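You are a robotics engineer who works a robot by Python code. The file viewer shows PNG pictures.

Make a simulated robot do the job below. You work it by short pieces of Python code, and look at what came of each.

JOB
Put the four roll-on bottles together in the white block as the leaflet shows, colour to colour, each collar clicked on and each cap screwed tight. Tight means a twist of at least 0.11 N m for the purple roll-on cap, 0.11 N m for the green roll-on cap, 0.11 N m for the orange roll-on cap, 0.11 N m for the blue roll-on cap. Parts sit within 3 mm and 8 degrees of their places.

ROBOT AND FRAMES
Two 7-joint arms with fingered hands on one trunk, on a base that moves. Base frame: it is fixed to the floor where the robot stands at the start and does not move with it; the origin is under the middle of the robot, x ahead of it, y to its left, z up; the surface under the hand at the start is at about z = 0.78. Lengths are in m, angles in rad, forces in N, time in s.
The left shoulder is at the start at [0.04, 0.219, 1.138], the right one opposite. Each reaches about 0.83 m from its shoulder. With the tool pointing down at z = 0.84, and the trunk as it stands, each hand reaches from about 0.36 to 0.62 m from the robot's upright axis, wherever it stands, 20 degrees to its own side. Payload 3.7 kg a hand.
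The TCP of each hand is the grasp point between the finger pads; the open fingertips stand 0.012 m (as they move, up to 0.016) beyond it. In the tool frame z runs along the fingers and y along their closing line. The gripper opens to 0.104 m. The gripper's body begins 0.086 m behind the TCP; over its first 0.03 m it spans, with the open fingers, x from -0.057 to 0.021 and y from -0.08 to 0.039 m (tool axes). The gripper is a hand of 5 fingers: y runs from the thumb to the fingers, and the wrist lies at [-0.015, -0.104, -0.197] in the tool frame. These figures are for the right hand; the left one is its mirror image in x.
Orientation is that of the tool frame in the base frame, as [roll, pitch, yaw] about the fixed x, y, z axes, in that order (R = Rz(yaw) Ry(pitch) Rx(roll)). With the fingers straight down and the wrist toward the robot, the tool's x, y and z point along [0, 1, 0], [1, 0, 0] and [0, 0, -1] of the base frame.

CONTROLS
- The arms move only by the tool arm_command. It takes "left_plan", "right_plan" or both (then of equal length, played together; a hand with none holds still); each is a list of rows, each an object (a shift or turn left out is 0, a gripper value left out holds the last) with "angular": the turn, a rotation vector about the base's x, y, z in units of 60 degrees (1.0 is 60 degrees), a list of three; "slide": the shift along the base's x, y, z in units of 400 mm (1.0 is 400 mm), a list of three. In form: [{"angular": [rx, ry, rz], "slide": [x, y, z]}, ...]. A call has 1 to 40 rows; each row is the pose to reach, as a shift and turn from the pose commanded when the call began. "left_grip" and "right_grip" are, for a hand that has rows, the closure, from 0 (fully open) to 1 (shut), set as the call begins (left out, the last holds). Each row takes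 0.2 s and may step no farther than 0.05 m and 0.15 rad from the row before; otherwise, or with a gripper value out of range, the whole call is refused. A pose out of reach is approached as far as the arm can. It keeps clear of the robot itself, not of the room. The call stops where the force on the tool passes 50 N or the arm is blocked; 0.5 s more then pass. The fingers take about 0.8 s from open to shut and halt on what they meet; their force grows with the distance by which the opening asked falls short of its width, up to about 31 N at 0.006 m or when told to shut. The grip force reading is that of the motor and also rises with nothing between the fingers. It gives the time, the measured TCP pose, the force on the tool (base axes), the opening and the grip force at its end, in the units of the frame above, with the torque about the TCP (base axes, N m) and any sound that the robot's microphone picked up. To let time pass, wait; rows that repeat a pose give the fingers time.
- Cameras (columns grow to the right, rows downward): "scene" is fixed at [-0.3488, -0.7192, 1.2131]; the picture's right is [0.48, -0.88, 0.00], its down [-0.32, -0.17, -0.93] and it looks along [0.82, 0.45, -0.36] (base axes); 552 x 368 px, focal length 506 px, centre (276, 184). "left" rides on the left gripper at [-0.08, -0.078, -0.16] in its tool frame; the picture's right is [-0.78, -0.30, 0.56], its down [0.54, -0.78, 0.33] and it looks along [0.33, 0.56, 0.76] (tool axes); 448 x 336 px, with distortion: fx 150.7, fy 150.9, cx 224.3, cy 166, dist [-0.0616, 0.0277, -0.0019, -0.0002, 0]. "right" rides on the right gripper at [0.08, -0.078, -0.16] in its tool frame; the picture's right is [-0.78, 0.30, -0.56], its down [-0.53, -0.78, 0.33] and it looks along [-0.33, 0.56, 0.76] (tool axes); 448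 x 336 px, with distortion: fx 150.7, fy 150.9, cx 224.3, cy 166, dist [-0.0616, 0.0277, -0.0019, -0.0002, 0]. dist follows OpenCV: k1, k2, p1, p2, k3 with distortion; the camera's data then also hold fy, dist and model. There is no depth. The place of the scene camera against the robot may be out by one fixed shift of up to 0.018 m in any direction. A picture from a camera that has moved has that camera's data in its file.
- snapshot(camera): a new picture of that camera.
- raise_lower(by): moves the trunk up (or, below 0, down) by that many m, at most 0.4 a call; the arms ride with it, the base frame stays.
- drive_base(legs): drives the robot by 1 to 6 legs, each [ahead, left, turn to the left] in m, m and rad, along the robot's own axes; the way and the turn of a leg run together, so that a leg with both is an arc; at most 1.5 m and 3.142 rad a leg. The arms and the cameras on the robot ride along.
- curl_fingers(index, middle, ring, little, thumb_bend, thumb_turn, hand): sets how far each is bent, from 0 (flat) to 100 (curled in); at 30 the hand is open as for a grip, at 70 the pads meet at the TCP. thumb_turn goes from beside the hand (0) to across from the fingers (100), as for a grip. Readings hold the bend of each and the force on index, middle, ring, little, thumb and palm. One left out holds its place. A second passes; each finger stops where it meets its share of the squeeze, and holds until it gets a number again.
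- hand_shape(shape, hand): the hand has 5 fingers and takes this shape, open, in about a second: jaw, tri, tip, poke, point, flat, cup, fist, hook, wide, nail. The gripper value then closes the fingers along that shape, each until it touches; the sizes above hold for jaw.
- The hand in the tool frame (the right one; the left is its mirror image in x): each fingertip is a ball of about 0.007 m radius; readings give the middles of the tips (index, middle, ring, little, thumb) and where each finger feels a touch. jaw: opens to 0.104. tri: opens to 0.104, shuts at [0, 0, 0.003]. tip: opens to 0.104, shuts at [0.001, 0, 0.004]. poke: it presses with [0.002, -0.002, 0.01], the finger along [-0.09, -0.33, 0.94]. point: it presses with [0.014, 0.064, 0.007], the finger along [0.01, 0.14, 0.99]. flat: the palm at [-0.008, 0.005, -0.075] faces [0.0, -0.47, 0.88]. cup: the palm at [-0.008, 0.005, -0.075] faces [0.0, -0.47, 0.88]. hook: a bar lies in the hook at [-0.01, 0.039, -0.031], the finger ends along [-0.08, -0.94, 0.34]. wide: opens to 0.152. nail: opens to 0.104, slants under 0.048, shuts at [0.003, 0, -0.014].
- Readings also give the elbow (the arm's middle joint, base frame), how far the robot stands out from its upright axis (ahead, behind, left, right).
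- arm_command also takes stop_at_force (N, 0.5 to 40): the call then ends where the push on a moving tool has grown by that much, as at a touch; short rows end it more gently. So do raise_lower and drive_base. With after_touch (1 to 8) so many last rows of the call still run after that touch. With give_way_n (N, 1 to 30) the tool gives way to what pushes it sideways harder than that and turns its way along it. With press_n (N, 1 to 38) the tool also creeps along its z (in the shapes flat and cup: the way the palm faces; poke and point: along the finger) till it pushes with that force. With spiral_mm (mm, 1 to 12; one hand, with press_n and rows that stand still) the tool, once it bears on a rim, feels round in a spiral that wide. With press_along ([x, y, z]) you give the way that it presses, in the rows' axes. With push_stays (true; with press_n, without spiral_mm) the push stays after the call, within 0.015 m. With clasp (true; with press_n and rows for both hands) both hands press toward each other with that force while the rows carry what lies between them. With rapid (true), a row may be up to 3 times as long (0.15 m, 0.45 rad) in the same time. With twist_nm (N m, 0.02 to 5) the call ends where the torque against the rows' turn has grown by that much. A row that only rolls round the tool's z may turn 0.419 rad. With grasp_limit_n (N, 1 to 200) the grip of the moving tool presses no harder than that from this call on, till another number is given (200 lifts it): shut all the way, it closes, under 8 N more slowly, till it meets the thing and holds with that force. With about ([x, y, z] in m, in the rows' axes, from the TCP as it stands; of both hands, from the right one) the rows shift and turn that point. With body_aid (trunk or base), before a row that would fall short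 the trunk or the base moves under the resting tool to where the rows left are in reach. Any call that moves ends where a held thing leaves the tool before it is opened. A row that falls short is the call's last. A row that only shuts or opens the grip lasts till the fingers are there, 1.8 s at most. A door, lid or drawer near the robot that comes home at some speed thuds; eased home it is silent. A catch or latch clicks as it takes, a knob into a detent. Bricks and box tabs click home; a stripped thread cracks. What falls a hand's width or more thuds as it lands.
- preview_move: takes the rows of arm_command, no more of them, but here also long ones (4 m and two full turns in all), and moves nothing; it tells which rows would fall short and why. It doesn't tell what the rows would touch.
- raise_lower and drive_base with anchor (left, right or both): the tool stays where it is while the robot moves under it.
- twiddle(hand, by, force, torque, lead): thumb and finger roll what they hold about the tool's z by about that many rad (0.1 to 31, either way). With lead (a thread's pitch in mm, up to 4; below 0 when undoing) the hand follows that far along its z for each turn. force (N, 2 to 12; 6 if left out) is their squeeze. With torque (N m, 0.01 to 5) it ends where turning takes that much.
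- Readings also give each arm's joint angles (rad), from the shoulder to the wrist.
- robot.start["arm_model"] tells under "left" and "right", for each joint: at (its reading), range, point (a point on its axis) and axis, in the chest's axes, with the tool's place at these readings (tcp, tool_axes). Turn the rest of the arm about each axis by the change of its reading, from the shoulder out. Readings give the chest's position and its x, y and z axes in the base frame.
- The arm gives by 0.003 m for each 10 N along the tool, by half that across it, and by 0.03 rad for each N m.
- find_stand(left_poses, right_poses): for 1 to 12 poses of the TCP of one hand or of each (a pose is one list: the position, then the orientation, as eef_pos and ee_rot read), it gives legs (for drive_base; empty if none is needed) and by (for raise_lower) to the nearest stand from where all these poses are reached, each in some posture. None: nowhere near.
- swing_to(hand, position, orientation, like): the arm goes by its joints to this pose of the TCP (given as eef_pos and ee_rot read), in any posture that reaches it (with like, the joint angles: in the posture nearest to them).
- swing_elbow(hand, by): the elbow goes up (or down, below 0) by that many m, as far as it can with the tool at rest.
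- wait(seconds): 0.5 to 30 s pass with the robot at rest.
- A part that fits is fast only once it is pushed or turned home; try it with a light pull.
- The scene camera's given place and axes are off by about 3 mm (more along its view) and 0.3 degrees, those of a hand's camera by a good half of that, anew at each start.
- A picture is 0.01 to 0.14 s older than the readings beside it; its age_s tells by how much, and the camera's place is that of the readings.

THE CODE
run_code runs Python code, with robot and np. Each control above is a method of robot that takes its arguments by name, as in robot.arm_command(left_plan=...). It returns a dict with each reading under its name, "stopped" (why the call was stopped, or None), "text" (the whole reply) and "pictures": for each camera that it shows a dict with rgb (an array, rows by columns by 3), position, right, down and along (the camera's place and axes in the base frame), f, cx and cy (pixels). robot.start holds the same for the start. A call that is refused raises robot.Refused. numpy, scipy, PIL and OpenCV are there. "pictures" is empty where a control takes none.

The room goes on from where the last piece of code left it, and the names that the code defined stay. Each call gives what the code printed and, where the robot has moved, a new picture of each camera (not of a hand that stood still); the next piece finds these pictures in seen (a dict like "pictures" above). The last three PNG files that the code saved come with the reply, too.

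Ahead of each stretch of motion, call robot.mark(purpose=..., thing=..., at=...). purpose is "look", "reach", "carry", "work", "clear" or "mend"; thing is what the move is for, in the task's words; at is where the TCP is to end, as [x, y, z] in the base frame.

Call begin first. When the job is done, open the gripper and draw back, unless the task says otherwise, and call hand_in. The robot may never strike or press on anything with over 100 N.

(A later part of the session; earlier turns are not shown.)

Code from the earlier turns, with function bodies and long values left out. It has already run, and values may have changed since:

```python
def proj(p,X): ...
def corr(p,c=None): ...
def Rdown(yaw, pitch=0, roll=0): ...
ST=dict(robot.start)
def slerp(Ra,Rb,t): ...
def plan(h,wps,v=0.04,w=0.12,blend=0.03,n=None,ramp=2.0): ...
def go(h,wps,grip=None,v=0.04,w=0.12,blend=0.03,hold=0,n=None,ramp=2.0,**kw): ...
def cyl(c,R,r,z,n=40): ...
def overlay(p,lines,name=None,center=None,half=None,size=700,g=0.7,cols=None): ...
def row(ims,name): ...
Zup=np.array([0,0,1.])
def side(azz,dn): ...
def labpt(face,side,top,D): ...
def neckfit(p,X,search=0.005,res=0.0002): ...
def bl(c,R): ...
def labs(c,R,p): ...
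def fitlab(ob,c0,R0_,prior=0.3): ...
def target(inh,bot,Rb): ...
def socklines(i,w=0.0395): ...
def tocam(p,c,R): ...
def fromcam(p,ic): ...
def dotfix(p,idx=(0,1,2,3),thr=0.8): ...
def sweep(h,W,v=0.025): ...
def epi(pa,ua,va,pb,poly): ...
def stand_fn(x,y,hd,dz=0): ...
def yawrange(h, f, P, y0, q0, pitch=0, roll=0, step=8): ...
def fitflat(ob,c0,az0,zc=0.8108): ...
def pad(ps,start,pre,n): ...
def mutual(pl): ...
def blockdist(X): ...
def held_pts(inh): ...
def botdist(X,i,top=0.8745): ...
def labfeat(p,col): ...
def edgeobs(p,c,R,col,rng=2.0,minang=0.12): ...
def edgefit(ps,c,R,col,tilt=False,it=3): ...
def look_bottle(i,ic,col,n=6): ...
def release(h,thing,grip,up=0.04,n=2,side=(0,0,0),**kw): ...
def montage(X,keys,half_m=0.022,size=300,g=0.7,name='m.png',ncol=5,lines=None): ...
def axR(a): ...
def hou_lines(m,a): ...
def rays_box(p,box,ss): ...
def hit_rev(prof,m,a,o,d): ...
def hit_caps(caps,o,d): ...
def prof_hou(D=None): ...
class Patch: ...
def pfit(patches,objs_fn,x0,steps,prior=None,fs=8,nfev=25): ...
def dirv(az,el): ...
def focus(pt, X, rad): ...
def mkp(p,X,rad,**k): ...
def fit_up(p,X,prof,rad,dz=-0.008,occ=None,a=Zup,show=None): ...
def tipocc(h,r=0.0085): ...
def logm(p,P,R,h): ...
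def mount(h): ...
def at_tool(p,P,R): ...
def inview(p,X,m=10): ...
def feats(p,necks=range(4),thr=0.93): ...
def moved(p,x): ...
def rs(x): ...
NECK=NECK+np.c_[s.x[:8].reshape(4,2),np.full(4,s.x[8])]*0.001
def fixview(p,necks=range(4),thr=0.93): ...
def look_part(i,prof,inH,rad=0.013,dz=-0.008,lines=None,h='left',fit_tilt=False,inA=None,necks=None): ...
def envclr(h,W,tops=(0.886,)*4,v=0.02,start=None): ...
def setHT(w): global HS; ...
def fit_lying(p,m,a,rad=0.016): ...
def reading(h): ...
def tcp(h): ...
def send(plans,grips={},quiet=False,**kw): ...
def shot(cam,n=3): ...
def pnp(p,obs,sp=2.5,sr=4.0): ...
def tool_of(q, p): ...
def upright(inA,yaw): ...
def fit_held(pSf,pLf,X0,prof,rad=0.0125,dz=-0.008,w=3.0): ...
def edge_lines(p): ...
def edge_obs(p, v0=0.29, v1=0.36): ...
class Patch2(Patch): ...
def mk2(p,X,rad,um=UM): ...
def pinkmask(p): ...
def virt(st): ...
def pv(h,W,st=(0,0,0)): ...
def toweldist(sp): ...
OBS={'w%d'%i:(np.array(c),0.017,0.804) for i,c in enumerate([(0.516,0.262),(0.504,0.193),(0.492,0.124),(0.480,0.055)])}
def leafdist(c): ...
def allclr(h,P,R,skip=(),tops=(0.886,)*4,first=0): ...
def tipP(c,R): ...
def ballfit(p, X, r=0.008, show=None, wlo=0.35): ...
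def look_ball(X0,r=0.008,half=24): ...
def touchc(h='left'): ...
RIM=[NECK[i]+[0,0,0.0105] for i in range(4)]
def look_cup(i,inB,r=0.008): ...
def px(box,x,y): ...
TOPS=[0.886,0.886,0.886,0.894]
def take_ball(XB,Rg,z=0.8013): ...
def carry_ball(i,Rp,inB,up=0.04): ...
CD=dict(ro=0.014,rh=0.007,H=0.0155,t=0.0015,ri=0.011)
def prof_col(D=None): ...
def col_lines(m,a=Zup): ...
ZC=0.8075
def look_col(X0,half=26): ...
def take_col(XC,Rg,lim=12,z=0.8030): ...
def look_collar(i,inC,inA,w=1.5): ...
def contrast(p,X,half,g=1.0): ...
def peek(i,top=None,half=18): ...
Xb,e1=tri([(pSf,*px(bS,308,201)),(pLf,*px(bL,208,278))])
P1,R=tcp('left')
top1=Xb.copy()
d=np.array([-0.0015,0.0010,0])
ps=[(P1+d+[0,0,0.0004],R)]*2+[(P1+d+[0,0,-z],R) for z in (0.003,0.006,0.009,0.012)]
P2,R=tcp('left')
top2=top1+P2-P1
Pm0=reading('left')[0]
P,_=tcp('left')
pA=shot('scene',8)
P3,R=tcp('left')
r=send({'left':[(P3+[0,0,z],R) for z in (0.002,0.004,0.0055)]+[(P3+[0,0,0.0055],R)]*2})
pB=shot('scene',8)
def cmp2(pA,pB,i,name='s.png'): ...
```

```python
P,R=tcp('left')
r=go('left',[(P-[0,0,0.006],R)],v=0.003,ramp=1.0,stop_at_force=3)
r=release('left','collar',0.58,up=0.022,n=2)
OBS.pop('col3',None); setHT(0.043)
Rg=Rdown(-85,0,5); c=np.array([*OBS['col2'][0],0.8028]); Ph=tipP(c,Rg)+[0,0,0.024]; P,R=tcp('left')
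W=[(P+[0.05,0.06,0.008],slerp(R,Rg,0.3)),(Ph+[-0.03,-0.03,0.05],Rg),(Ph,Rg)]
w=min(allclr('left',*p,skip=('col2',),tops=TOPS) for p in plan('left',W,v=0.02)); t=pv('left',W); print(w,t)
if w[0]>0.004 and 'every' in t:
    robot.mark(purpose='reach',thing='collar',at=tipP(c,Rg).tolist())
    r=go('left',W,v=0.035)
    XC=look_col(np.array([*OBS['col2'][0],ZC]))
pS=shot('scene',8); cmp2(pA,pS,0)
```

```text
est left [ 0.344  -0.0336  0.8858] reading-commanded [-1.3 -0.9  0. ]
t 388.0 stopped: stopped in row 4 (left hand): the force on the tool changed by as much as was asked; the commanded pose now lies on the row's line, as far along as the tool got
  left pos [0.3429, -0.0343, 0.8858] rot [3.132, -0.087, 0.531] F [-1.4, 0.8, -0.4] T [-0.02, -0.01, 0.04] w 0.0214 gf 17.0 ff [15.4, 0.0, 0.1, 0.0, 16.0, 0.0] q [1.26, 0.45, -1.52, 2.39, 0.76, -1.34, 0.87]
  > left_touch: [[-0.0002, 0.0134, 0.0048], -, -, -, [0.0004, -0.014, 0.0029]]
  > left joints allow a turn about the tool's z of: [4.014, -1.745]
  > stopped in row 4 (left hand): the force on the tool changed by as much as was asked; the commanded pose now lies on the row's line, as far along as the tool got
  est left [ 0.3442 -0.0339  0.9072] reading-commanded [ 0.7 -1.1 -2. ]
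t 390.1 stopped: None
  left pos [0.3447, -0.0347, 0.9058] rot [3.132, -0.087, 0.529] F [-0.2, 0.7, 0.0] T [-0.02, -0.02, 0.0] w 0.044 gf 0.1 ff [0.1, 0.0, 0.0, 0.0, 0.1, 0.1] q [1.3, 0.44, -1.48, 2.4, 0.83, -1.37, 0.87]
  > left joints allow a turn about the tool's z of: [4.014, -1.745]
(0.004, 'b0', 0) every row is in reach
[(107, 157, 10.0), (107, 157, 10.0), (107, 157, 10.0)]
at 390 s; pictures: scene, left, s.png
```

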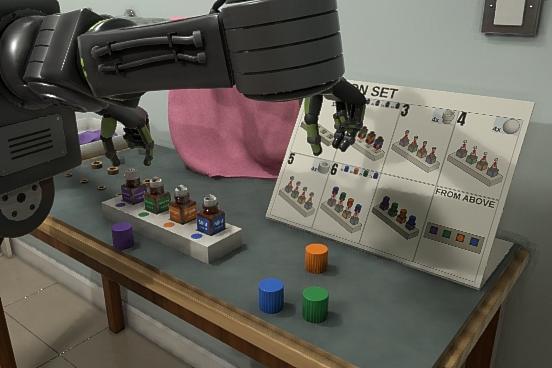

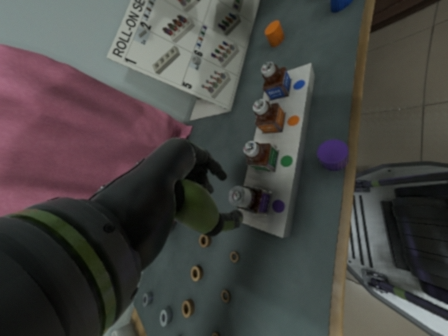

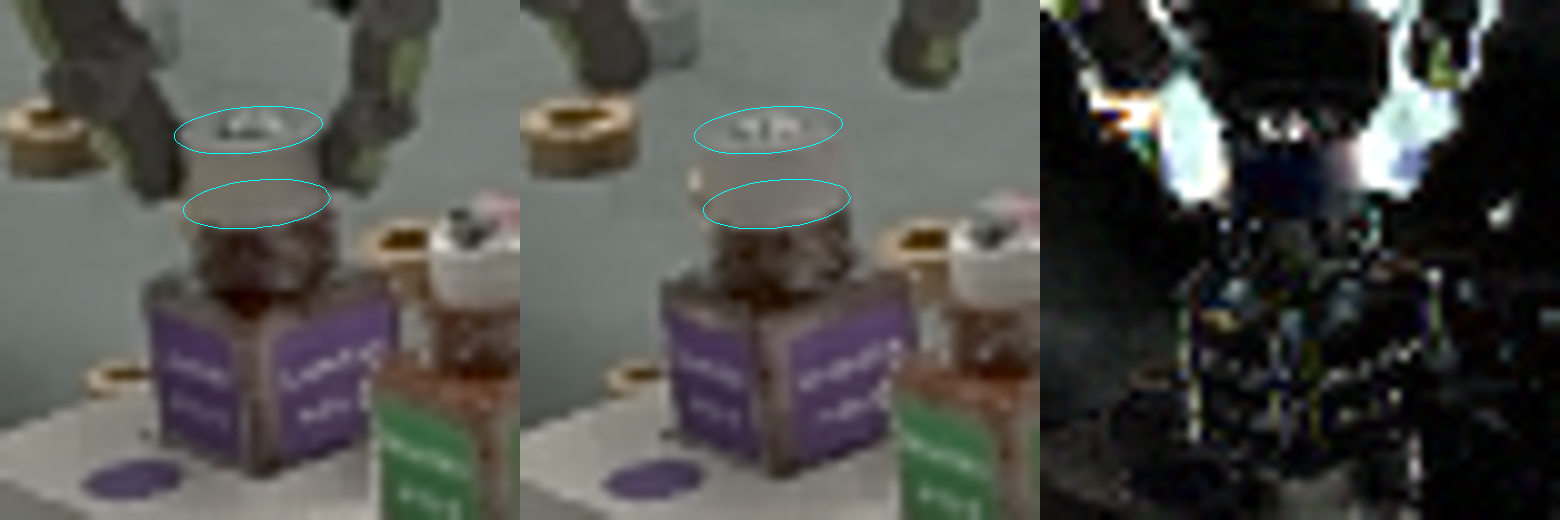

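```python
DR=np.array([-0.0012,0.0008,0])
def take_col(XC,Rg,lim=12,z=0.8030):
    Pg=np.array([XC[0],XC[1],z])-Rg@[-0.0002,-0.0006,0.0036]+DR
    r=go('left',[(Pg+[0,0,0.015],Rg),(Pg,Rg)],v=0.008,ramp=1.0,blend=0.004,stop_at_force=3)
    X=look_col(XC); P,R=tcp('left'); t=R.T@(X-[0,0,0.0045]-P); print('pinch point in tool',(t*1000).round(1))
    if abs(t[0]+0.0003)<0.0018 and abs(t[1])<0.005 and t[2]<0.006:
        send({'left':[(P,R)]*5},{'left':1.0},grasp_limit_n=lim); X=look_col(X); P,R=tcp('left'); print(ST['left_fingertips']); return R.T@(X-P),R.T@Zup
    print('not centred'); return None
W=[(P+[0.04,0.045,0.018],slerp(R,Rg,0.3)),(Ph+[-0.03,-0.03,0.05],Rg),(Ph,Rg)]
w=min(allclr('left',*p,skip=('col2',),tops=TOPS) for p in plan('left',W,v=0.02)); print(w)
robot.mark(purpose='reach',thing='collar',at=tipP(c,Rg).tolist())
r=go('left',W,v=0.035)
XC=look_col(np.array([*OBS['col2'][0],ZC]))
if np.linalg.norm(XC[:2]-OBS['col2'][0])<0.004: g=take_col(XC,Rg)
```

```text
(0.0049, 'b0', 0)
  est left [0.5699 0.2358 0.8304] reading-commanded [-0.5 -0.7  0.1]
t 393.4 stopped: None
  left pos [0.5696, 0.2353, 0.8305] rot [3.14, -0.089, 0.084] F [-0.5, 0.5, 0.4] T [0.01, 0.02, 0.02] w 0.044 gf 0.1 ff [0.1, 0.1, 0.1, 0.0, 0.0, 0.0] q [1.21, 0.88, -1.35, 1.36, 1.92, -1.1, -1.22]
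  > left joints allow a turn about the tool's z of: [2.094, -3.665]
collar [0.57   0.2368 0.8075] moved [-0.4  0.8  0. ] res 3.5 in tool [-1.9 -1.1 22.8]
[(211, 171, 11.538461538461538), None]
  est left [0.5683 0.2374 0.8065] reading-commanded [-1.4  1.2 -0.3]
t 395.5 stopped: None
  left pos [0.5673, 0.2382, 0.8063] rot [-3.141, -0.088, 0.085] F [-0.4, 0.1, 0.6] T [-0.03, -0.02, 0.01] w 0.044 gf 0.0 ff [0.0, 0.1, 0.0, 0.0, 0.0, 0.0] q [1.16, 0.88, -1.34, 1.35, 1.92, -1.07, -1.26]
  > left joints allow a turn about the tool's z of: [2.094, -3.665]
collar [0.571  0.2355 0.8075] moved [ 1.  -1.4  0. ] res 3.9 in tool [ 2.6  2.1 -0.8]
[(198, 167, 11.538461538461538), None]
pinch point in tool [2.2 2.1 3.7]
not centred
at 396 s; pictures: scene, left, l.png
```

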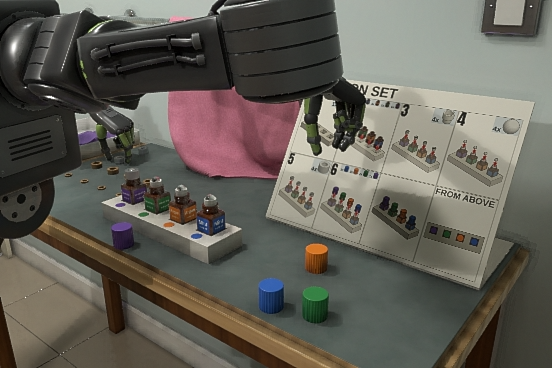

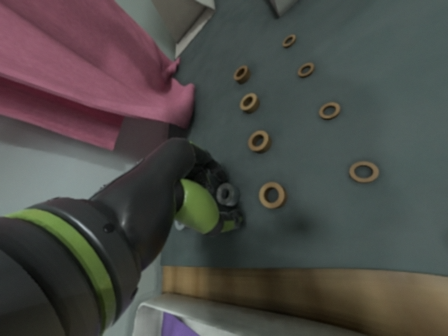

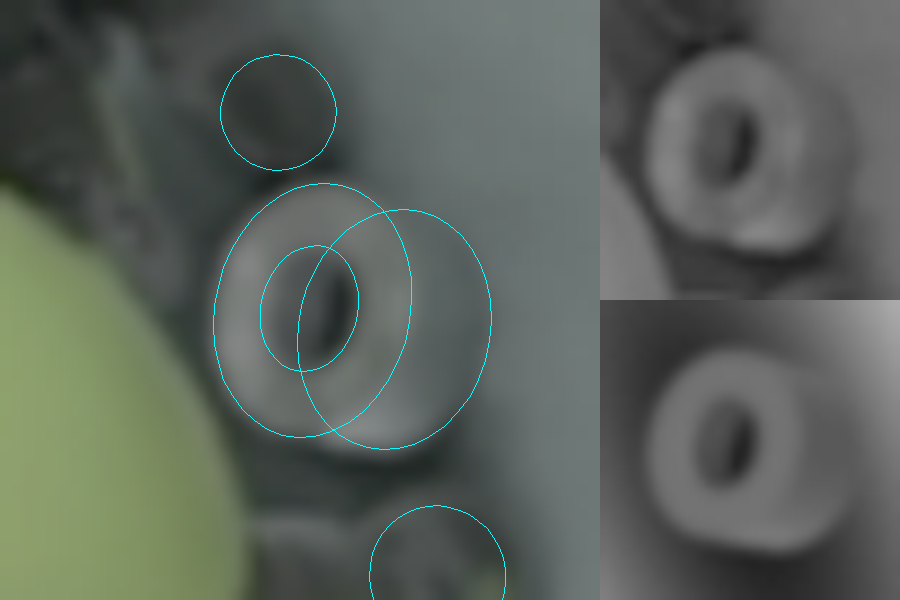

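```python
DR=np.zeros(3)
def take_col(XC,Rg,lim=12,z=0.8030,descend=True):
    if descend:
        Pg=np.array([XC[0],XC[1],z])-Rg@[-0.0002,-0.0006,0.0036]
        r=go('left',[(Pg+[0,0,0.015],Rg),(Pg,Rg)],v=0.008,ramp=1.0,blend=0.004,stop_at_force=3)
    X=look_col(XC); P,R=tcp('left'); t=R.T@(X-[0,0,0.0045]-P); print('pinch point in tool',(t*1000).round(1))
    if np.abs(t[:2]).max()>0.005 or t[2]>0.006: print('not centred'); return None
    if abs(t[0]+0.0003)>0.0015:
        Pg=P+R@[t[0]+0.0003,(t[1]+0.0003)*0.8,0]; Pg[2]=P[2]; send({'left':[(Pg,R)]*2}); X=look_col(X); P,R=tcp('left'); t=R.T@(X-[0,0,0.0045]-P); print('pinch point in tool',(t*1000).round(1))
        if abs(t[0]+0.0003)>0.002: print('not centred'); return None
    send({'left':[(P,R)]*5},{'left':1.0},grasp_limit_n=lim); X=look_col(X); P,R=tcp('left'); print(ST['left_fingertips']); return R.T@(X-P),R.T@Zup
g=take_col(np.array([0.571,0.2355,ZC]),Rg,descend=False)
```

```text
collar [0.5711 0.2354 0.8075] moved [ 0.1 -0.1  0. ] res 4.1 in tool [ 2.7  2.2 -0.8]
[(198, 167, 11.538461538461538), None]
pinch point in tool [2.4 2.2 3.7]
  est left [0.5706 0.2357 0.8063] reading-commanded [-2.4  0.2 -1.2]
t 396.1 stopped: None
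  left pos [0.5687, 0.2358, 0.8053] rot [-3.139, -0.088, 0.085] F [0.2, 0.5, 0.0] T [0.01, -0.03, 0.0] w 0.044 gf 0.0 ff [0.0, 0.1, 0.0, 0.0, 0.0, 0.0] q [1.16, 0.87, -1.34, 1.33, 1.92, -1.07, -1.26]
  > left joints allow a turn about the tool's z of: [1.92, -3.665]
collar [0.571  0.2357 0.8075] moved [-0.1  0.2  0. ] res 4.1 in tool [ 0.5  0.  -1.2]
[(200, 168, 11.538461538461538), None]
pinch point in tool [0.1 0.  3.3]
  est left [0.5705 0.2357 0.8062] reading-commanded [-2.  0. -1.]
t 398.5 stopped: None
  left pos [0.5686, 0.2357, 0.8053] rot [-3.141, -0.088, 0.085] F [-0.07, 0.07, 0.0] T [0.02, 0.01, -0.01] w 0.0229 gf 12.0 ff [10.3, 0.1, 0.0, 0.0, 10.4, 0.0] q [1.16, 0.87, -1.34, 1.34, 1.92, -1.07, -1.26]
  > left_touch: [[-0.0009, 0.0131, 0.0033], -, -, -, [0.0005, -0.0144, 0.0028]]
  > left joints allow a turn about the tool's z of: [1.92, -3.665]
collar [0.5715 0.2354 0.8075] moved [ 0.4 -0.2  0. ] res 5.2 in tool [ 1.   0.3 -1.2]
[(199, 168, 11.538461538461538), None]
[[-0.001, 0.0173, 0.0044], [0.0082, -0.0037, -0.0563], [0.0246, -0.006, -0.0646], [0.0372, -0.0059, -0.0696], [0.0002, -0.0188, 0.0031]]
at 399 s; pictures: scene, left, l.png
```

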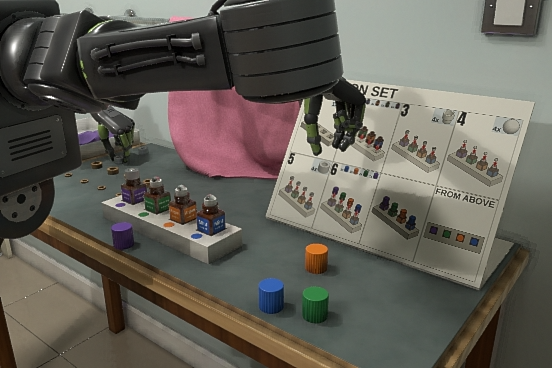

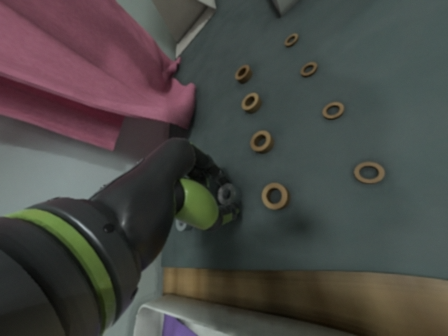

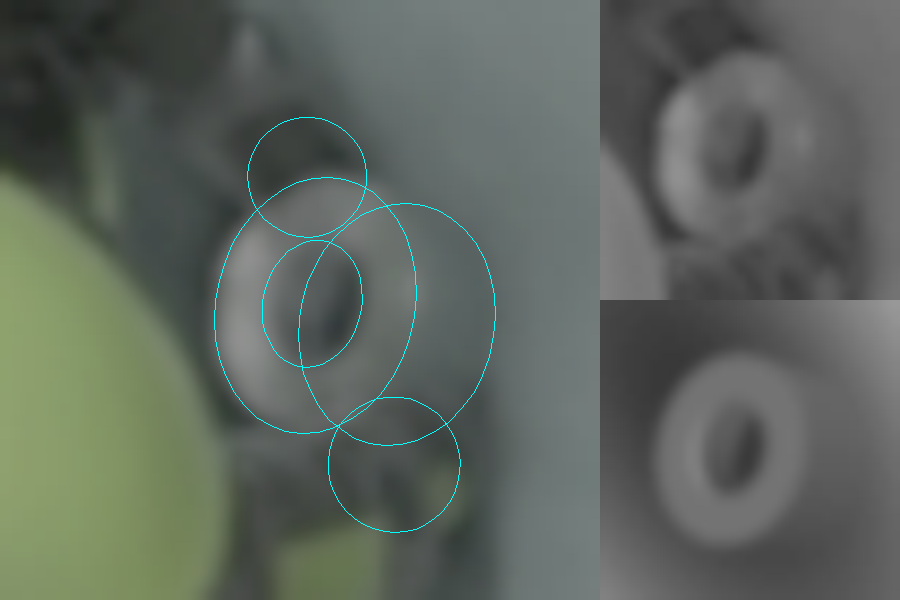

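```python
OFF=np.array([0.0004,-0.0006,0])
def look_collar(i,inC,inA,w=10):
    pS=shot('scene',8); pL=shot('left',8); P,R=tcp('left'); pT=at_tool(pL,P,R)
    pSf=fixview(pS,[],0.9); pLf=fixview(pT,[])
    X0=P+R@inC; c0,Rc=fromcam(pLf,tocam(pT,X0,np.eye(3))); a0=R@inA
    print('collar top - rim: by arm',((X0-RIM[i])*1000).round(1),'by hand camera',((c0-RIM[i])*1000).round(1),'tilt',np.degrees(a0[:2]).round(1))
    Xh,ah=fit_held(pSf,pLf,c0,prof_col(),rad=0.0145,dz=-0.004,w=w); print('fit',((Xh-RIM[i])*1000).round(1),'tilt',np.degrees(ah[:2]).round(1),'bottom',((Xh-ah*0.0155-RIM[i])*1000).round(1))
    L=col_lines(Xh,ah)+hou_lines(RIM[i]+OFF,Zup)[0:3:2]+[cyl(NECK[i]+OFF,np.eye(3),0.014,0)]; cs=[(0,255,255)]*3+[(255,255,0)]*3; ctr=RIM[i]+[0,0,0.005]
    a,b=contrast(pSf,ctr,14),contrast(pLf,ctr,18)
    row([overlay(a,L,center=ctr,half=18,size=700,g=1,cols=cs),overlay(b,L,center=ctr,half=22,size=700,g=1,cols=cs)],'s.png')
    row([overlay(a,[],center=ctr,half=18,size=700,g=1),overlay(b,[],center=ctr,half=22,size=700,g=1)],'l.png')
    look_collar.v=(pSf,pLf); return Xh,ah
def carry_col(i,inC,inA,skip,first=None,yaw=-60):
    P,R=tcp('left'); Rp=upright(inA,yaw); Pp=RIM[i]+OFF+[0,0,0.0155+0.0035]-Rp@inC
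    W=(first or [(P+[-0.01,-0.01,0.05],R)])+[(Pp+[0.05,0.04,0.022],slerp(R,Rp,0.85)),(Pp+[0,0,0.016],Rp),(Pp,Rp)]
    setHT(0.028); ps=plan('left',W,v=0.033,blend=0.015); w=min(allclr('left',*p,skip=(skip,'b%d'%i),tops=TOPS) for p in ps); t=pv('left',W); print(w,t)
    print('collar bottom over last rows',[((p[0]+p[1]@inC-RIM[i]-[0,0,0.0155])*1000).round(0).tolist() for p in ps[-5:]])
    if 'every' not in t or w[0]<0.004: return None,None
    robot.mark(purpose='carry',thing='collar',at=(Pp-[0,0,0.013]).tolist())
    Pa=Pp+[0,0,0.011]; W[-1]=(Pa,Rp); ps=plan('left',W,v=0.033,blend=0.015)+[(Pp+[0,0,z],Rp) for z in (0.007,0.003,0.0)]
    send({'left':ps}); return look_collar(i,inC,inA)
inC=np.array([0.0003,-0.0001,-0.0019]); inA=g[1]
Xh,ah=carry_col(1,inC,inA,'col2')
```

```text
(0.018, 'b0', 3) every row is in reach
collar bottom over last rows [[59.0, 54.0, 22.0], [39.0, 30.0, 24.0], [15.0, 11.0, 21.0], [0.0, -1.0, 11.0], [0.0, -1.0, 4.0]]
  est left [ 0.3318 -0.1062  0.9018] reading-commanded [ 1.1 -1.6  0.4]
t 402.8 stopped: None
  left pos [0.3325, -0.1073, 0.9021] rot [-3.138, -0.083, 0.526] F [0.1, 0.3, -0.4] T [0.02, 0.0, 0.05] w 0.0224 gf 12.2 ff [10.7, 0.1, 0.0, 0.0, 10.6, 0.1] q [1.34, 0.17, -1.55, 2.23, 0.8, -1.4, 0.99]
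  > left_touch: [[0.0, 0.0128, 0.0033], -, -, -, [0.0004, -0.0143, 0.0018]]
  > left joints allow a turn about the tool's z of: [3.142, -1.745]
fixview scene [('d', 0), ('d', 2), ('d', 3)] [-0.1  0.1 -0.1  0.   0.3  0.1] [ 0.1 -0.  -0.1  0.   0.  -0. ]
fixview left [('d', 2), ('d', 3)] [ 0.7 -0.5  0.7 -0.8 -0.7 -0. ] [-0.1  0.   0.  -0.1]
collar top - rim: by arm [ 0.7 -1.1 19.1] by hand camera [ 1.5 -1.7 19.9] tilt [ 0.1 -0. ]
fit [ 1.2 -1.9 21.1] tilt [ 0.7 -1. ] bottom [ 1.  -1.6  5.6]
[(137, 159, 19.444444444444443), (211, 175, 15.909090909090908)]
[(137, 159, 19.444444444444443), (211, 175, 15.909090909090908)]
at 403 s; pictures: scene, left, s.png, l.png
```

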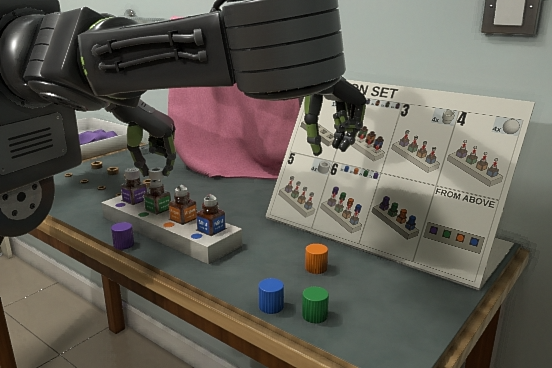

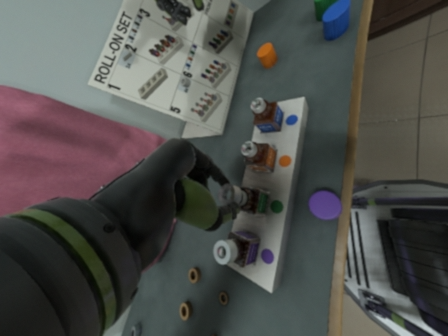

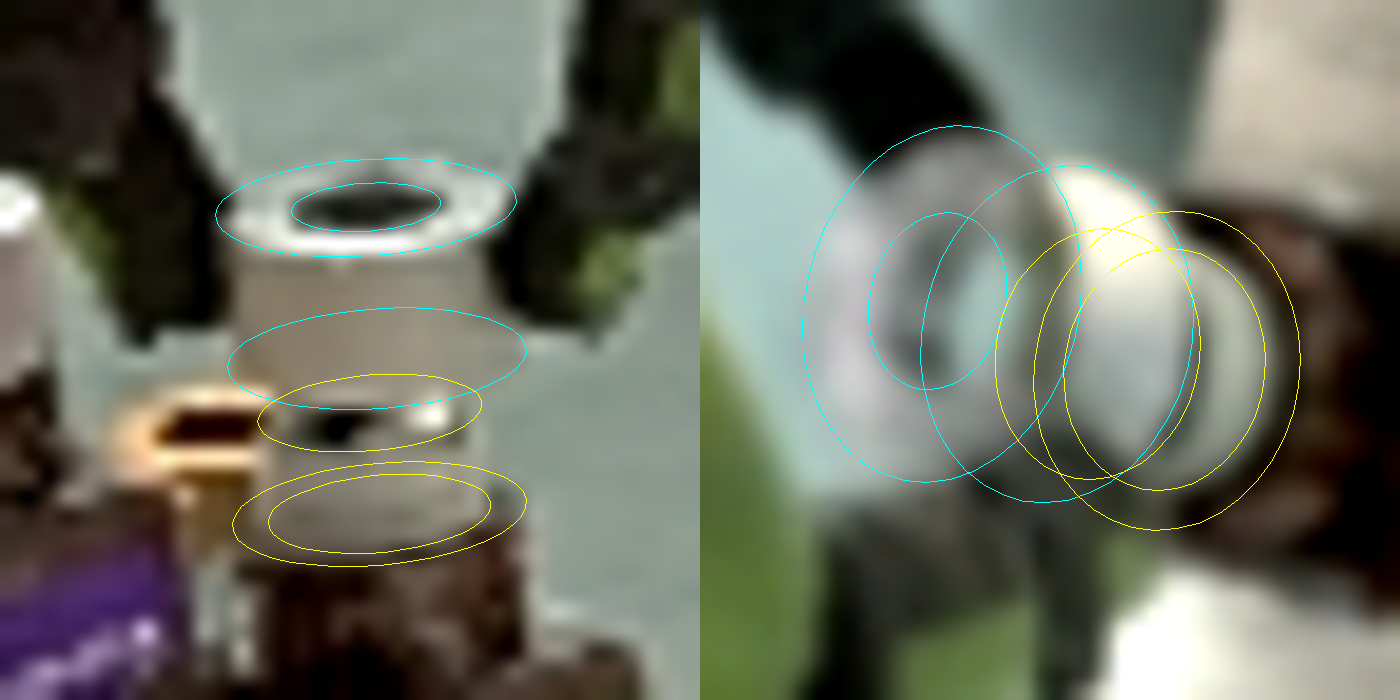

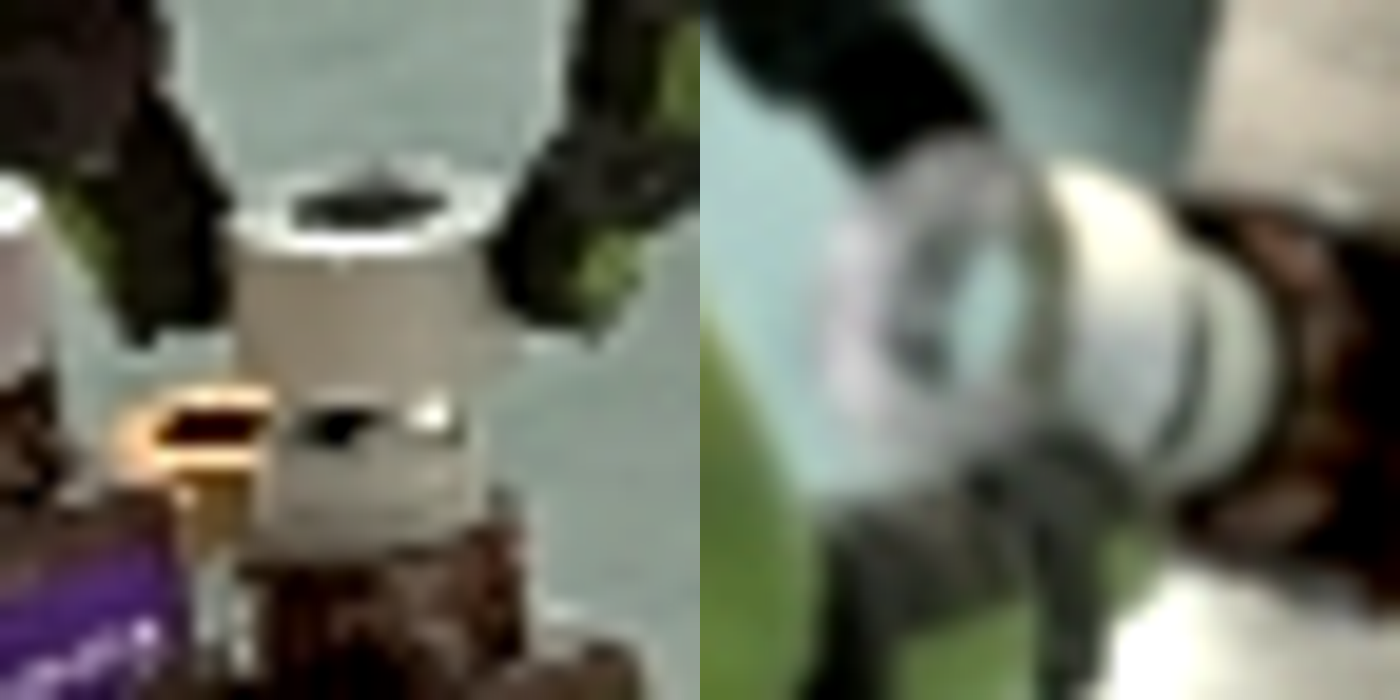

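```python
P1,R=tcp('left'); d=np.array([-0.0011,0.0011,0]); inC=R.T@(Xh-P1)
robot.mark(purpose='work',thing='collar (press on till it clicks)',at=(P1+d-[0,0,0.016]).tolist())
r=send({'left':[(P1+d+[0,0,-z],R) for z in (0.002,0.0045)]})
Xh,ah=look_collar(1,inC,inA)
```

```text
est left [ 0.3307 -0.1048  0.8975] reading-commanded [0.  1.2 0.8]
t 403.5 stopped: None
  left pos [0.3307, -0.1039, 0.8981] rot [-3.139, -0.086, 0.525] F [-0.9, -0.3, 0.6] T [-0.01, 0.0, -0.01] w 0.0224 gf 12.4 ff [10.8, 0.0, 0.1, 0.0, 10.7, 0.0] q [1.33, 0.17, -1.56, 2.24, 0.78, -1.4, 0.99]
  > left_touch: [[0.0005, 0.013, 0.002], -, -, -, [-0.0004, -0.0144, 0.0022]]
  > left joints allow a turn about the tool's z of: [3.316, -1.745]
fixview scene [('d', 0), ('d', 1), ('d', 2), ('d', 3)] [-0.1  0.1 -0.1  0.1  0.3  0.1] [ 0.1  0.   0.1 -0.1 -0.1  0.  -0.   0. ]
fixview left [('d', 2), ('d', 3)] [ 0.3 -0.1  0.6 -0.5 -0.4 -0.1] [-0.1  0.1  0.  -0.2]
collar top - rim: by arm [ 0.1 -0.6 16.8] by hand camera [ 0.4 -0.7 17.5] tilt [ 0.1 -0. ]
fit [-0.5 -0.  16.4] tilt [ 1.7 -0.4] bottom [-1.   0.1  0.9]
[(137, 159, 19.444444444444443), (209, 173, 15.909090909090908)]
[(137, 159, 19.444444444444443), (209, 173, 15.909090909090908)]
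at 404 s; pictures: scene, left, s.png, l.png
```

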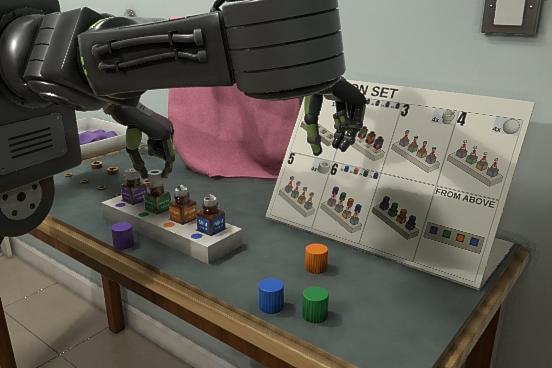

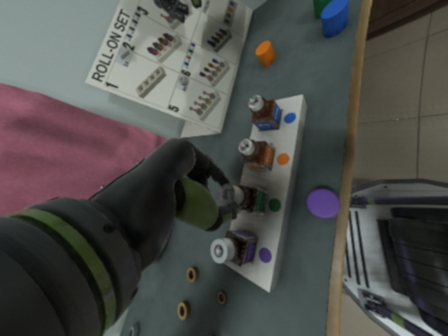

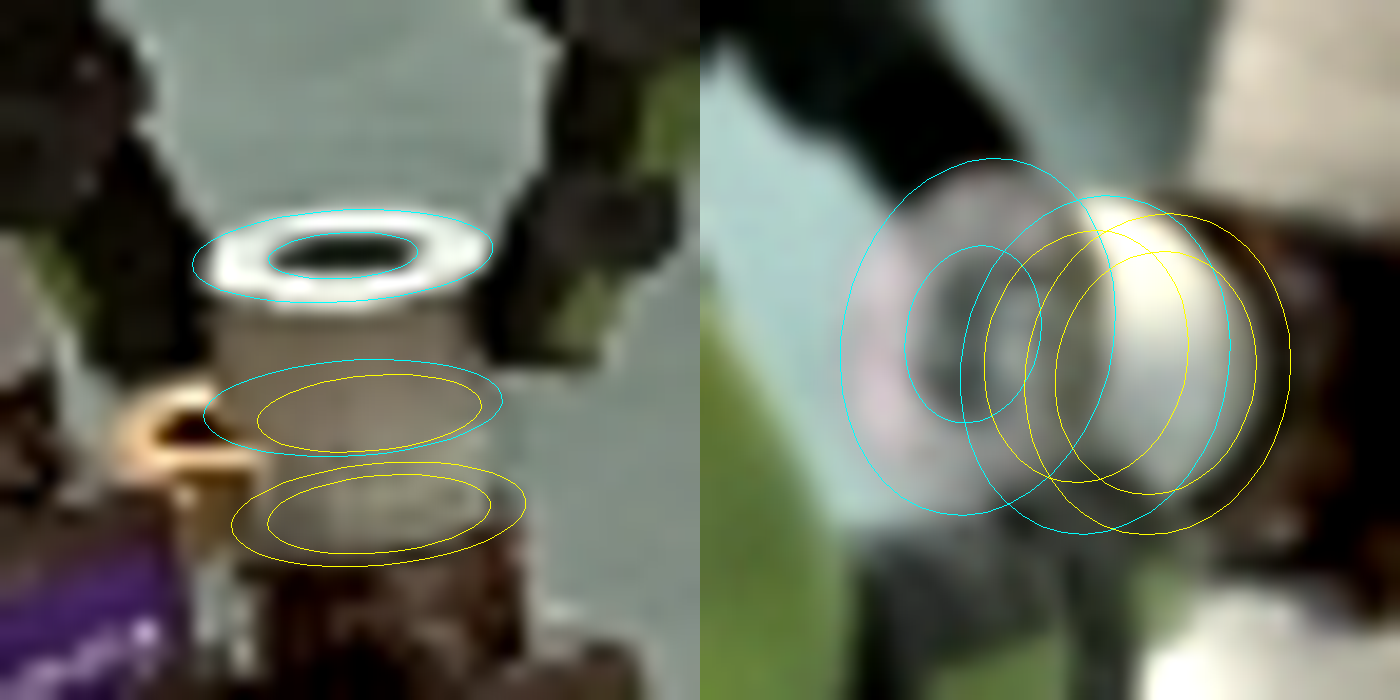

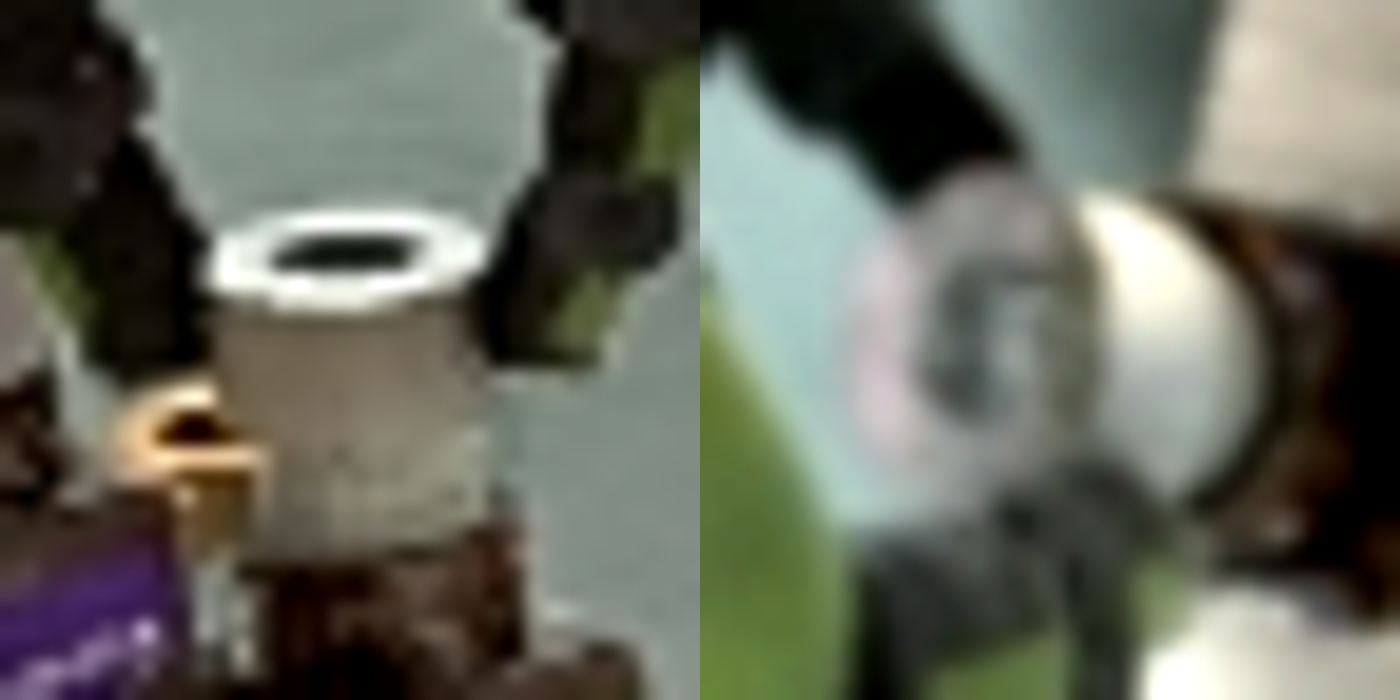

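```python
def press_col(i,d,Xh):
    P2,R=tcp('left'); Pm0=reading('left')[0]
    if np.linalg.norm(d)>0.0004: send({'left':[(P2+d,R)]}); P2,R=tcp('left')
    r=send({'left':[(P2,R)]*4},{'left':1.0},grasp_limit_n=17,press_n=14,press_along=[0,0,-1],spiral_mm=2.5)
    P,_=tcp('left'); print('travel',((P-Pm0)*1000).round(1),'heard',r.get('heard')); peek(i); return r
r=press_col(1,np.array([0.0007,-0.0006,-0.0005]),Xh)
```

```text
est left [ 0.3313 -0.1056  0.8972] reading-commanded [-0.5 -0.6  1.2]
t 404.0 stopped: None
  left pos [0.3309, -0.106, 0.8982] rot [-3.138, -0.086, 0.525] F [0.5, 0.3, -0.2] T [0.0, -0.03, -0.01] w 0.0224 gf 12.1 ff [10.6, 0.1, 0.1, 0.0, 10.7, 0.1] q [1.33, 0.17, -1.56, 2.23, 0.78, -1.4, 0.99]
  > left_touch: [[0.0005, 0.0136, 0.002], -, -, -, [-0.0004, -0.014, 0.0026]]
  > left joints allow a turn about the tool's z of: [3.142, -1.745]
t 406.9 stopped: stopped in row 4 (left hand): it sank and bears again, or is held from two sides; the commanded pose is now the measured one
  left pos [0.3312, -0.1048, 0.8863] rot [3.135, -0.087, 0.522] F [-0.31, 0.77, 6.12] T [-0.02, -0.01, -0.06] w 0.0207 gf 16.6 ff [15.7, 0.0, 0.0, 0.1, 16.4, 0.0] q [1.31, 0.18, -1.58, 2.23, 0.74, -1.38, 0.99]
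  > left_touch: [[-0.0014, 0.0118, 0.0043], -, -, -, [-0.0011, -0.0158, 0.0037]]
  > left joints allow a turn about the tool's z of: [3.316, -1.745]
  > the left tool went since the first touch: [0.0002, 0.0001, -0.0019]
  > heard: snap
  > stopped in row 4 (left hand): it sank and bears again, or is held from two sides; the commanded pose is now the measured one
travel [  0.5  -0.9 -11.8] heard snap
fixview scene [('d', 0), ('d', 1), ('d', 2), ('d', 3)] [-0.   0.1 -0.1  0.   0.2  0. ] [ 0.   0.   0.1 -0.  -0.1  0.  -0.1  0. ]
fixview left [('d', 2), ('d', 3)] [ 0.4 -0.4  0.4 -0.6 -0.5  0.1] [-0. -0. -0. -0.]
[(137, 161, 16.666666666666668), (137, 161, 16.666666666666668), (206, 172, 13.636363636363637)]
at 407 s; pictures: scene, left, s.png
```

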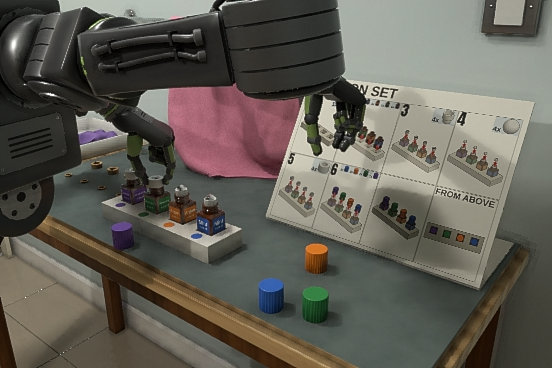

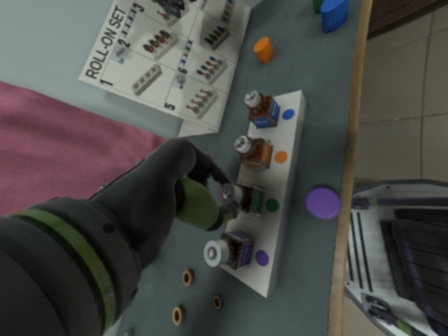

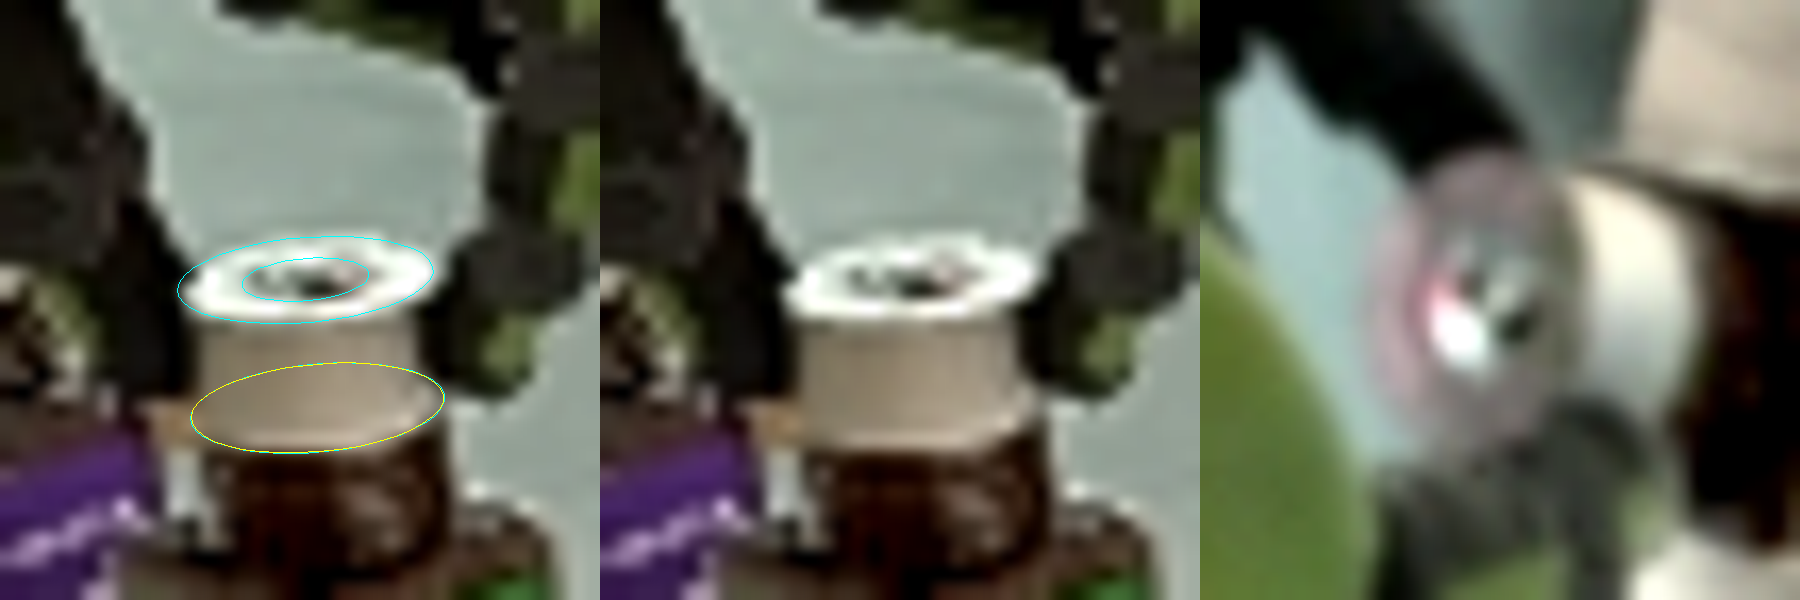

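```python
def shift_of(pA,pB,i):
    import cv2
    u,v=proj(corr(pA),NECK[i]-[0,0,0.032])[0]; u,v=int(round(u)),int(round(v)); h=7
    A=pA['rgb'].astype(np.float32).mean(2); B=pB['rgb'].astype(np.float32).mean(2); from scipy.ndimage import shift as sh
    ds=np.arange(-4,4.01,0.1); e=[np.mean((sh(B[v-15:v+15,u-15:u+15],(d,0),order=1)[15-h:15+h,15-h:15+h]-A[v-h:v+h,u-h:u+h])**2) for d in ds]
    return ds[int(np.argmin(e))]*np.linalg.norm(NECK[i]-corr(pA)['position'])/506/0.93*1000
def pull_check(i):
    pA=shot('scene',6); P3,R=tcp('left')
    robot.mark(purpose='work',thing='collar (light pull to check it holds)',at=(P3+[0,0,0.005]).tolist())
    send({'left':[(P3+[0,0,z],R) for z in (0.003,0.0055,0.0055)]}); pB=shot('scene',6); s=shift_of(pA,pB,i); print('bottle rose by mm',round(s,1)); cmp2(pA,pB,i)
    if s<1.0: return False
    P,R=tcp('left'); go('left',[(P-[0,0,0.006],R)],v=0.003,ramp=1.0,stop_at_force=3)
    release('left','collar',0.58,up=0.026,n=2); print('back to mm',round(shift_of(pA,shot('scene',6),i),1)); return True
def reach_col(n,Rg,mid):
    setHT(0.043); c=np.array([*OBS[n][0],0.8028]); Ph=tipP(c,Rg)+[0,0,0.024]; P,R=tcp('left')
    W=[(P+[0.04,0.035,0.018],slerp(R,Rg,0.2))]+mid(Ph,Rg)+[(Ph,Rg)]
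    w=min(allclr('left',*p,skip=(n,),tops=TOPS) for p in plan('left',W,v=0.02)); t=pv('left',W+[(tipP(c,Rg),Rg)]); print(w,t)
    if w[0]<0.004 or 'every' not in t: return None
    robot.mark(purpose='reach',thing='collar',at=tipP(c,Rg).tolist()); go('left',W,v=0.038)
    return look_col(np.array([*OBS[n][0],ZC]))
OBS.pop('col2',None)
if pull_check(1):
    Rg=Rdown(-70,0,5); XC=reach_col('col1',Rg,lambda Ph,Rg:[(Ph+[-0.05,-0.025,0.05],Rg)])
```

```text
est left [ 0.3313 -0.1051  0.8911] reading-commanded [ 0.4 -1.3 -3.6]
t 407.7 stopped: None
  left pos [0.3316, -0.1061, 0.8882] rot [3.136, -0.085, 0.522] F [0.5, 0.2, -1.1] T [-0.02, 0.03, -0.04] w 0.0208 gf 17.2 ff [14.9, 0.1, 0.1, 0.0, 15.2, 0.0] q [1.31, 0.18, -1.58, 2.23, 0.74, -1.39, 0.99]
  > left_touch: [[-0.0012, 0.0119, 0.0046], -, -, -, [-0.0019, -0.0139, 0.0025]]
  > left joints allow a turn about the tool's z of: [3.142, -1.745]
bottle rose by mm 0.6
[(130, 165, 10.0), (130, 165, 10.0), (130, 165, 10.0)]
at 408 s; pictures: scene, s.png
```

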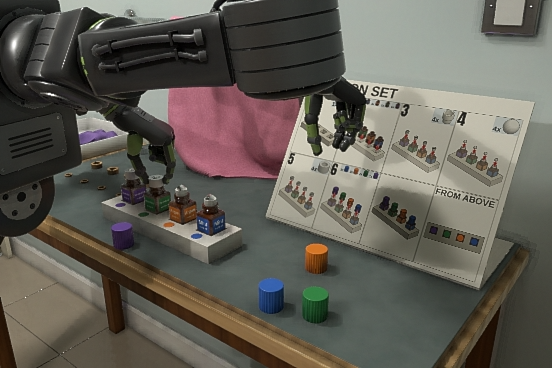

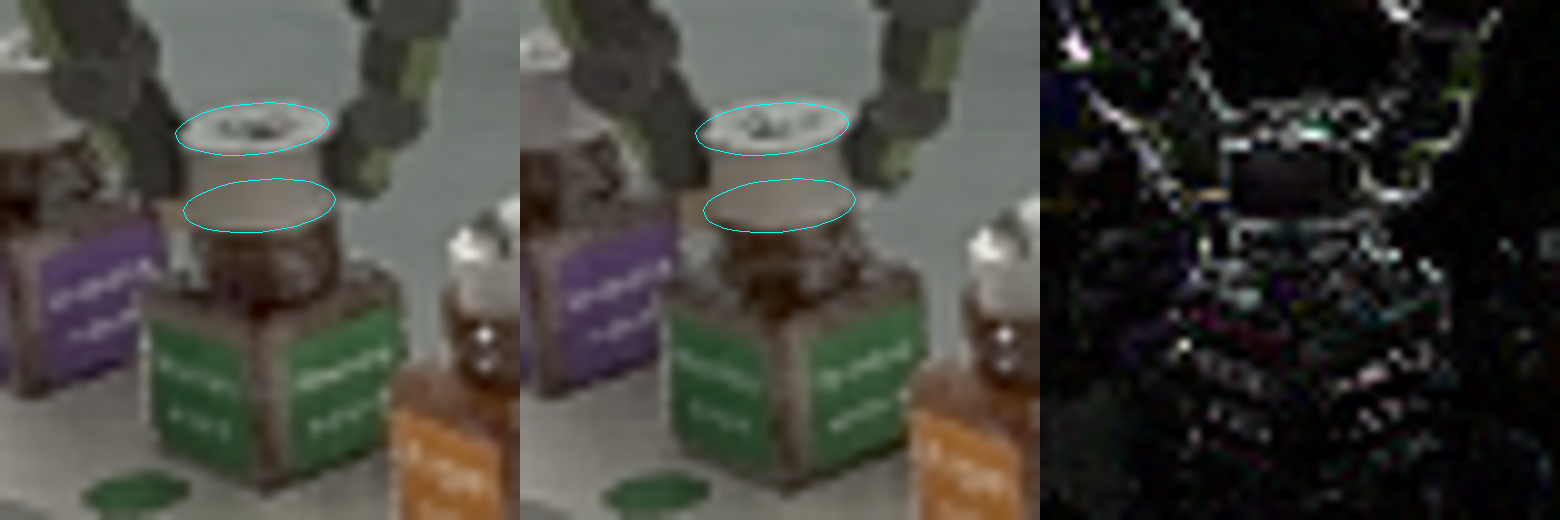

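```python
P,R=tcp('left'); go('left',[(P-[0,0,0.006],R)],v=0.003,ramp=1.0,stop_at_force=3)
release('left','collar',0.58,up=0.026,n=2)
def pull_check(i):
    pA=shot('scene',6); P3,R=tcp('left')
    robot.mark(purpose='work',thing='collar (light pull to check it holds)',at=(P3+[0,0,0.005]).tolist())
    send({'left':[(P3+[0,0,z],R) for z in (0.003,0.006,0.0075,0.0075)]}); pB=shot('scene',6); s=shift_of(pA,pB,i); print('bottle rose by mm',round(s,1)); cmp2(pA,pB,i)
    if s<1.0: return False
    P,R=tcp('left'); go('left',[(P-[0,0,0.008],R)],v=0.003,ramp=1.0,stop_at_force=3)
    release('left','collar',0.58,up=0.026,n=2); print('back to mm',round(shift_of(pA,shot('scene',6),i),1)); return True
Rg=Rdown(-70,0,5); XC=reach_col('col1',Rg,lambda Ph,Rg:[(Ph+[-0.07,-0.01,0.05],Rg)])
```

```text
est left [ 0.3312 -0.1053  0.8868] reading-commanded [-0.5 -1.3 -0. ]
t 409.2 stopped: stopped in row 4 (left hand): the force on the tool changed by as much as was asked; the commanded pose now lies on the row's line, as far along as the tool got
  left pos [0.3308, -0.1064, 0.8868] rot [3.136, -0.087, 0.524] F [-0.3, -0.3, 0.5] T [-0.02, -0.03, -0.04] w 0.0208 gf 17.1 ff [15.2, 0.0, 0.1, 0.1, 15.7, 0.0] q [1.31, 0.18, -1.58, 2.23, 0.74, -1.39, 0.99]
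  > left_touch: [[-0.001, 0.0127, 0.0038], -, -, -, [-0.0006, -0.0132, 0.003]]
  > left joints allow a turn about the tool's z of: [3.316, -1.745]
  > stopped in row 4 (left hand): the force on the tool changed by as much as was asked; the commanded pose now lies on the row's line, as far along as the tool got
  est left [ 0.3314 -0.1054  0.9131] reading-commanded [ 0.6 -0.2  0.8]
t 411.6 stopped: None
  left pos [0.3318, -0.1055, 0.9136] rot [3.134, -0.087, 0.523] F [-0.5, -0.2, -0.7] T [-0.02, 0.0, 0.02] w 0.0441 gf 0.0 ff [0.0, 0.1, 0.1, 0.0, 0.0, 0.0] q [1.35, 0.17, -1.52, 2.25, 0.82, -1.42, 0.98]
  > left joints allow a turn about the tool's z of: [3.316, -1.745]
(0.0108, 'b1', 0) every row is in reach
  est left [0.6648 0.2394 0.8293] reading-commanded [-0.5 -0.5 -3.5]
t 415.2 stopped: None
  left pos [0.6644, 0.2391, 0.8269] rot [3.14, -0.084, 0.353] F [-0.8, -0.5, -0.9] T [0.0, 0.01, 0.01] w 0.0441 gf 0.2 ff [0.1, 0.1, 0.0, 0.1, 0.0, 0.0] q [1.23, 0.64, -1.27, 0.92, 1.84, -1.08, -1.16]
  > left joints allow a turn about the tool's z of: [0.349, -3.142]
collar [0.6683 0.2412 0.8075] moved [3.1 1.5 0. ] res 4.6 in tool [ 2.  -0.5 22.1]
[(208, 172, 11.538461538461538), None]
at 415 s; pictures: scene, left, l.png
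```

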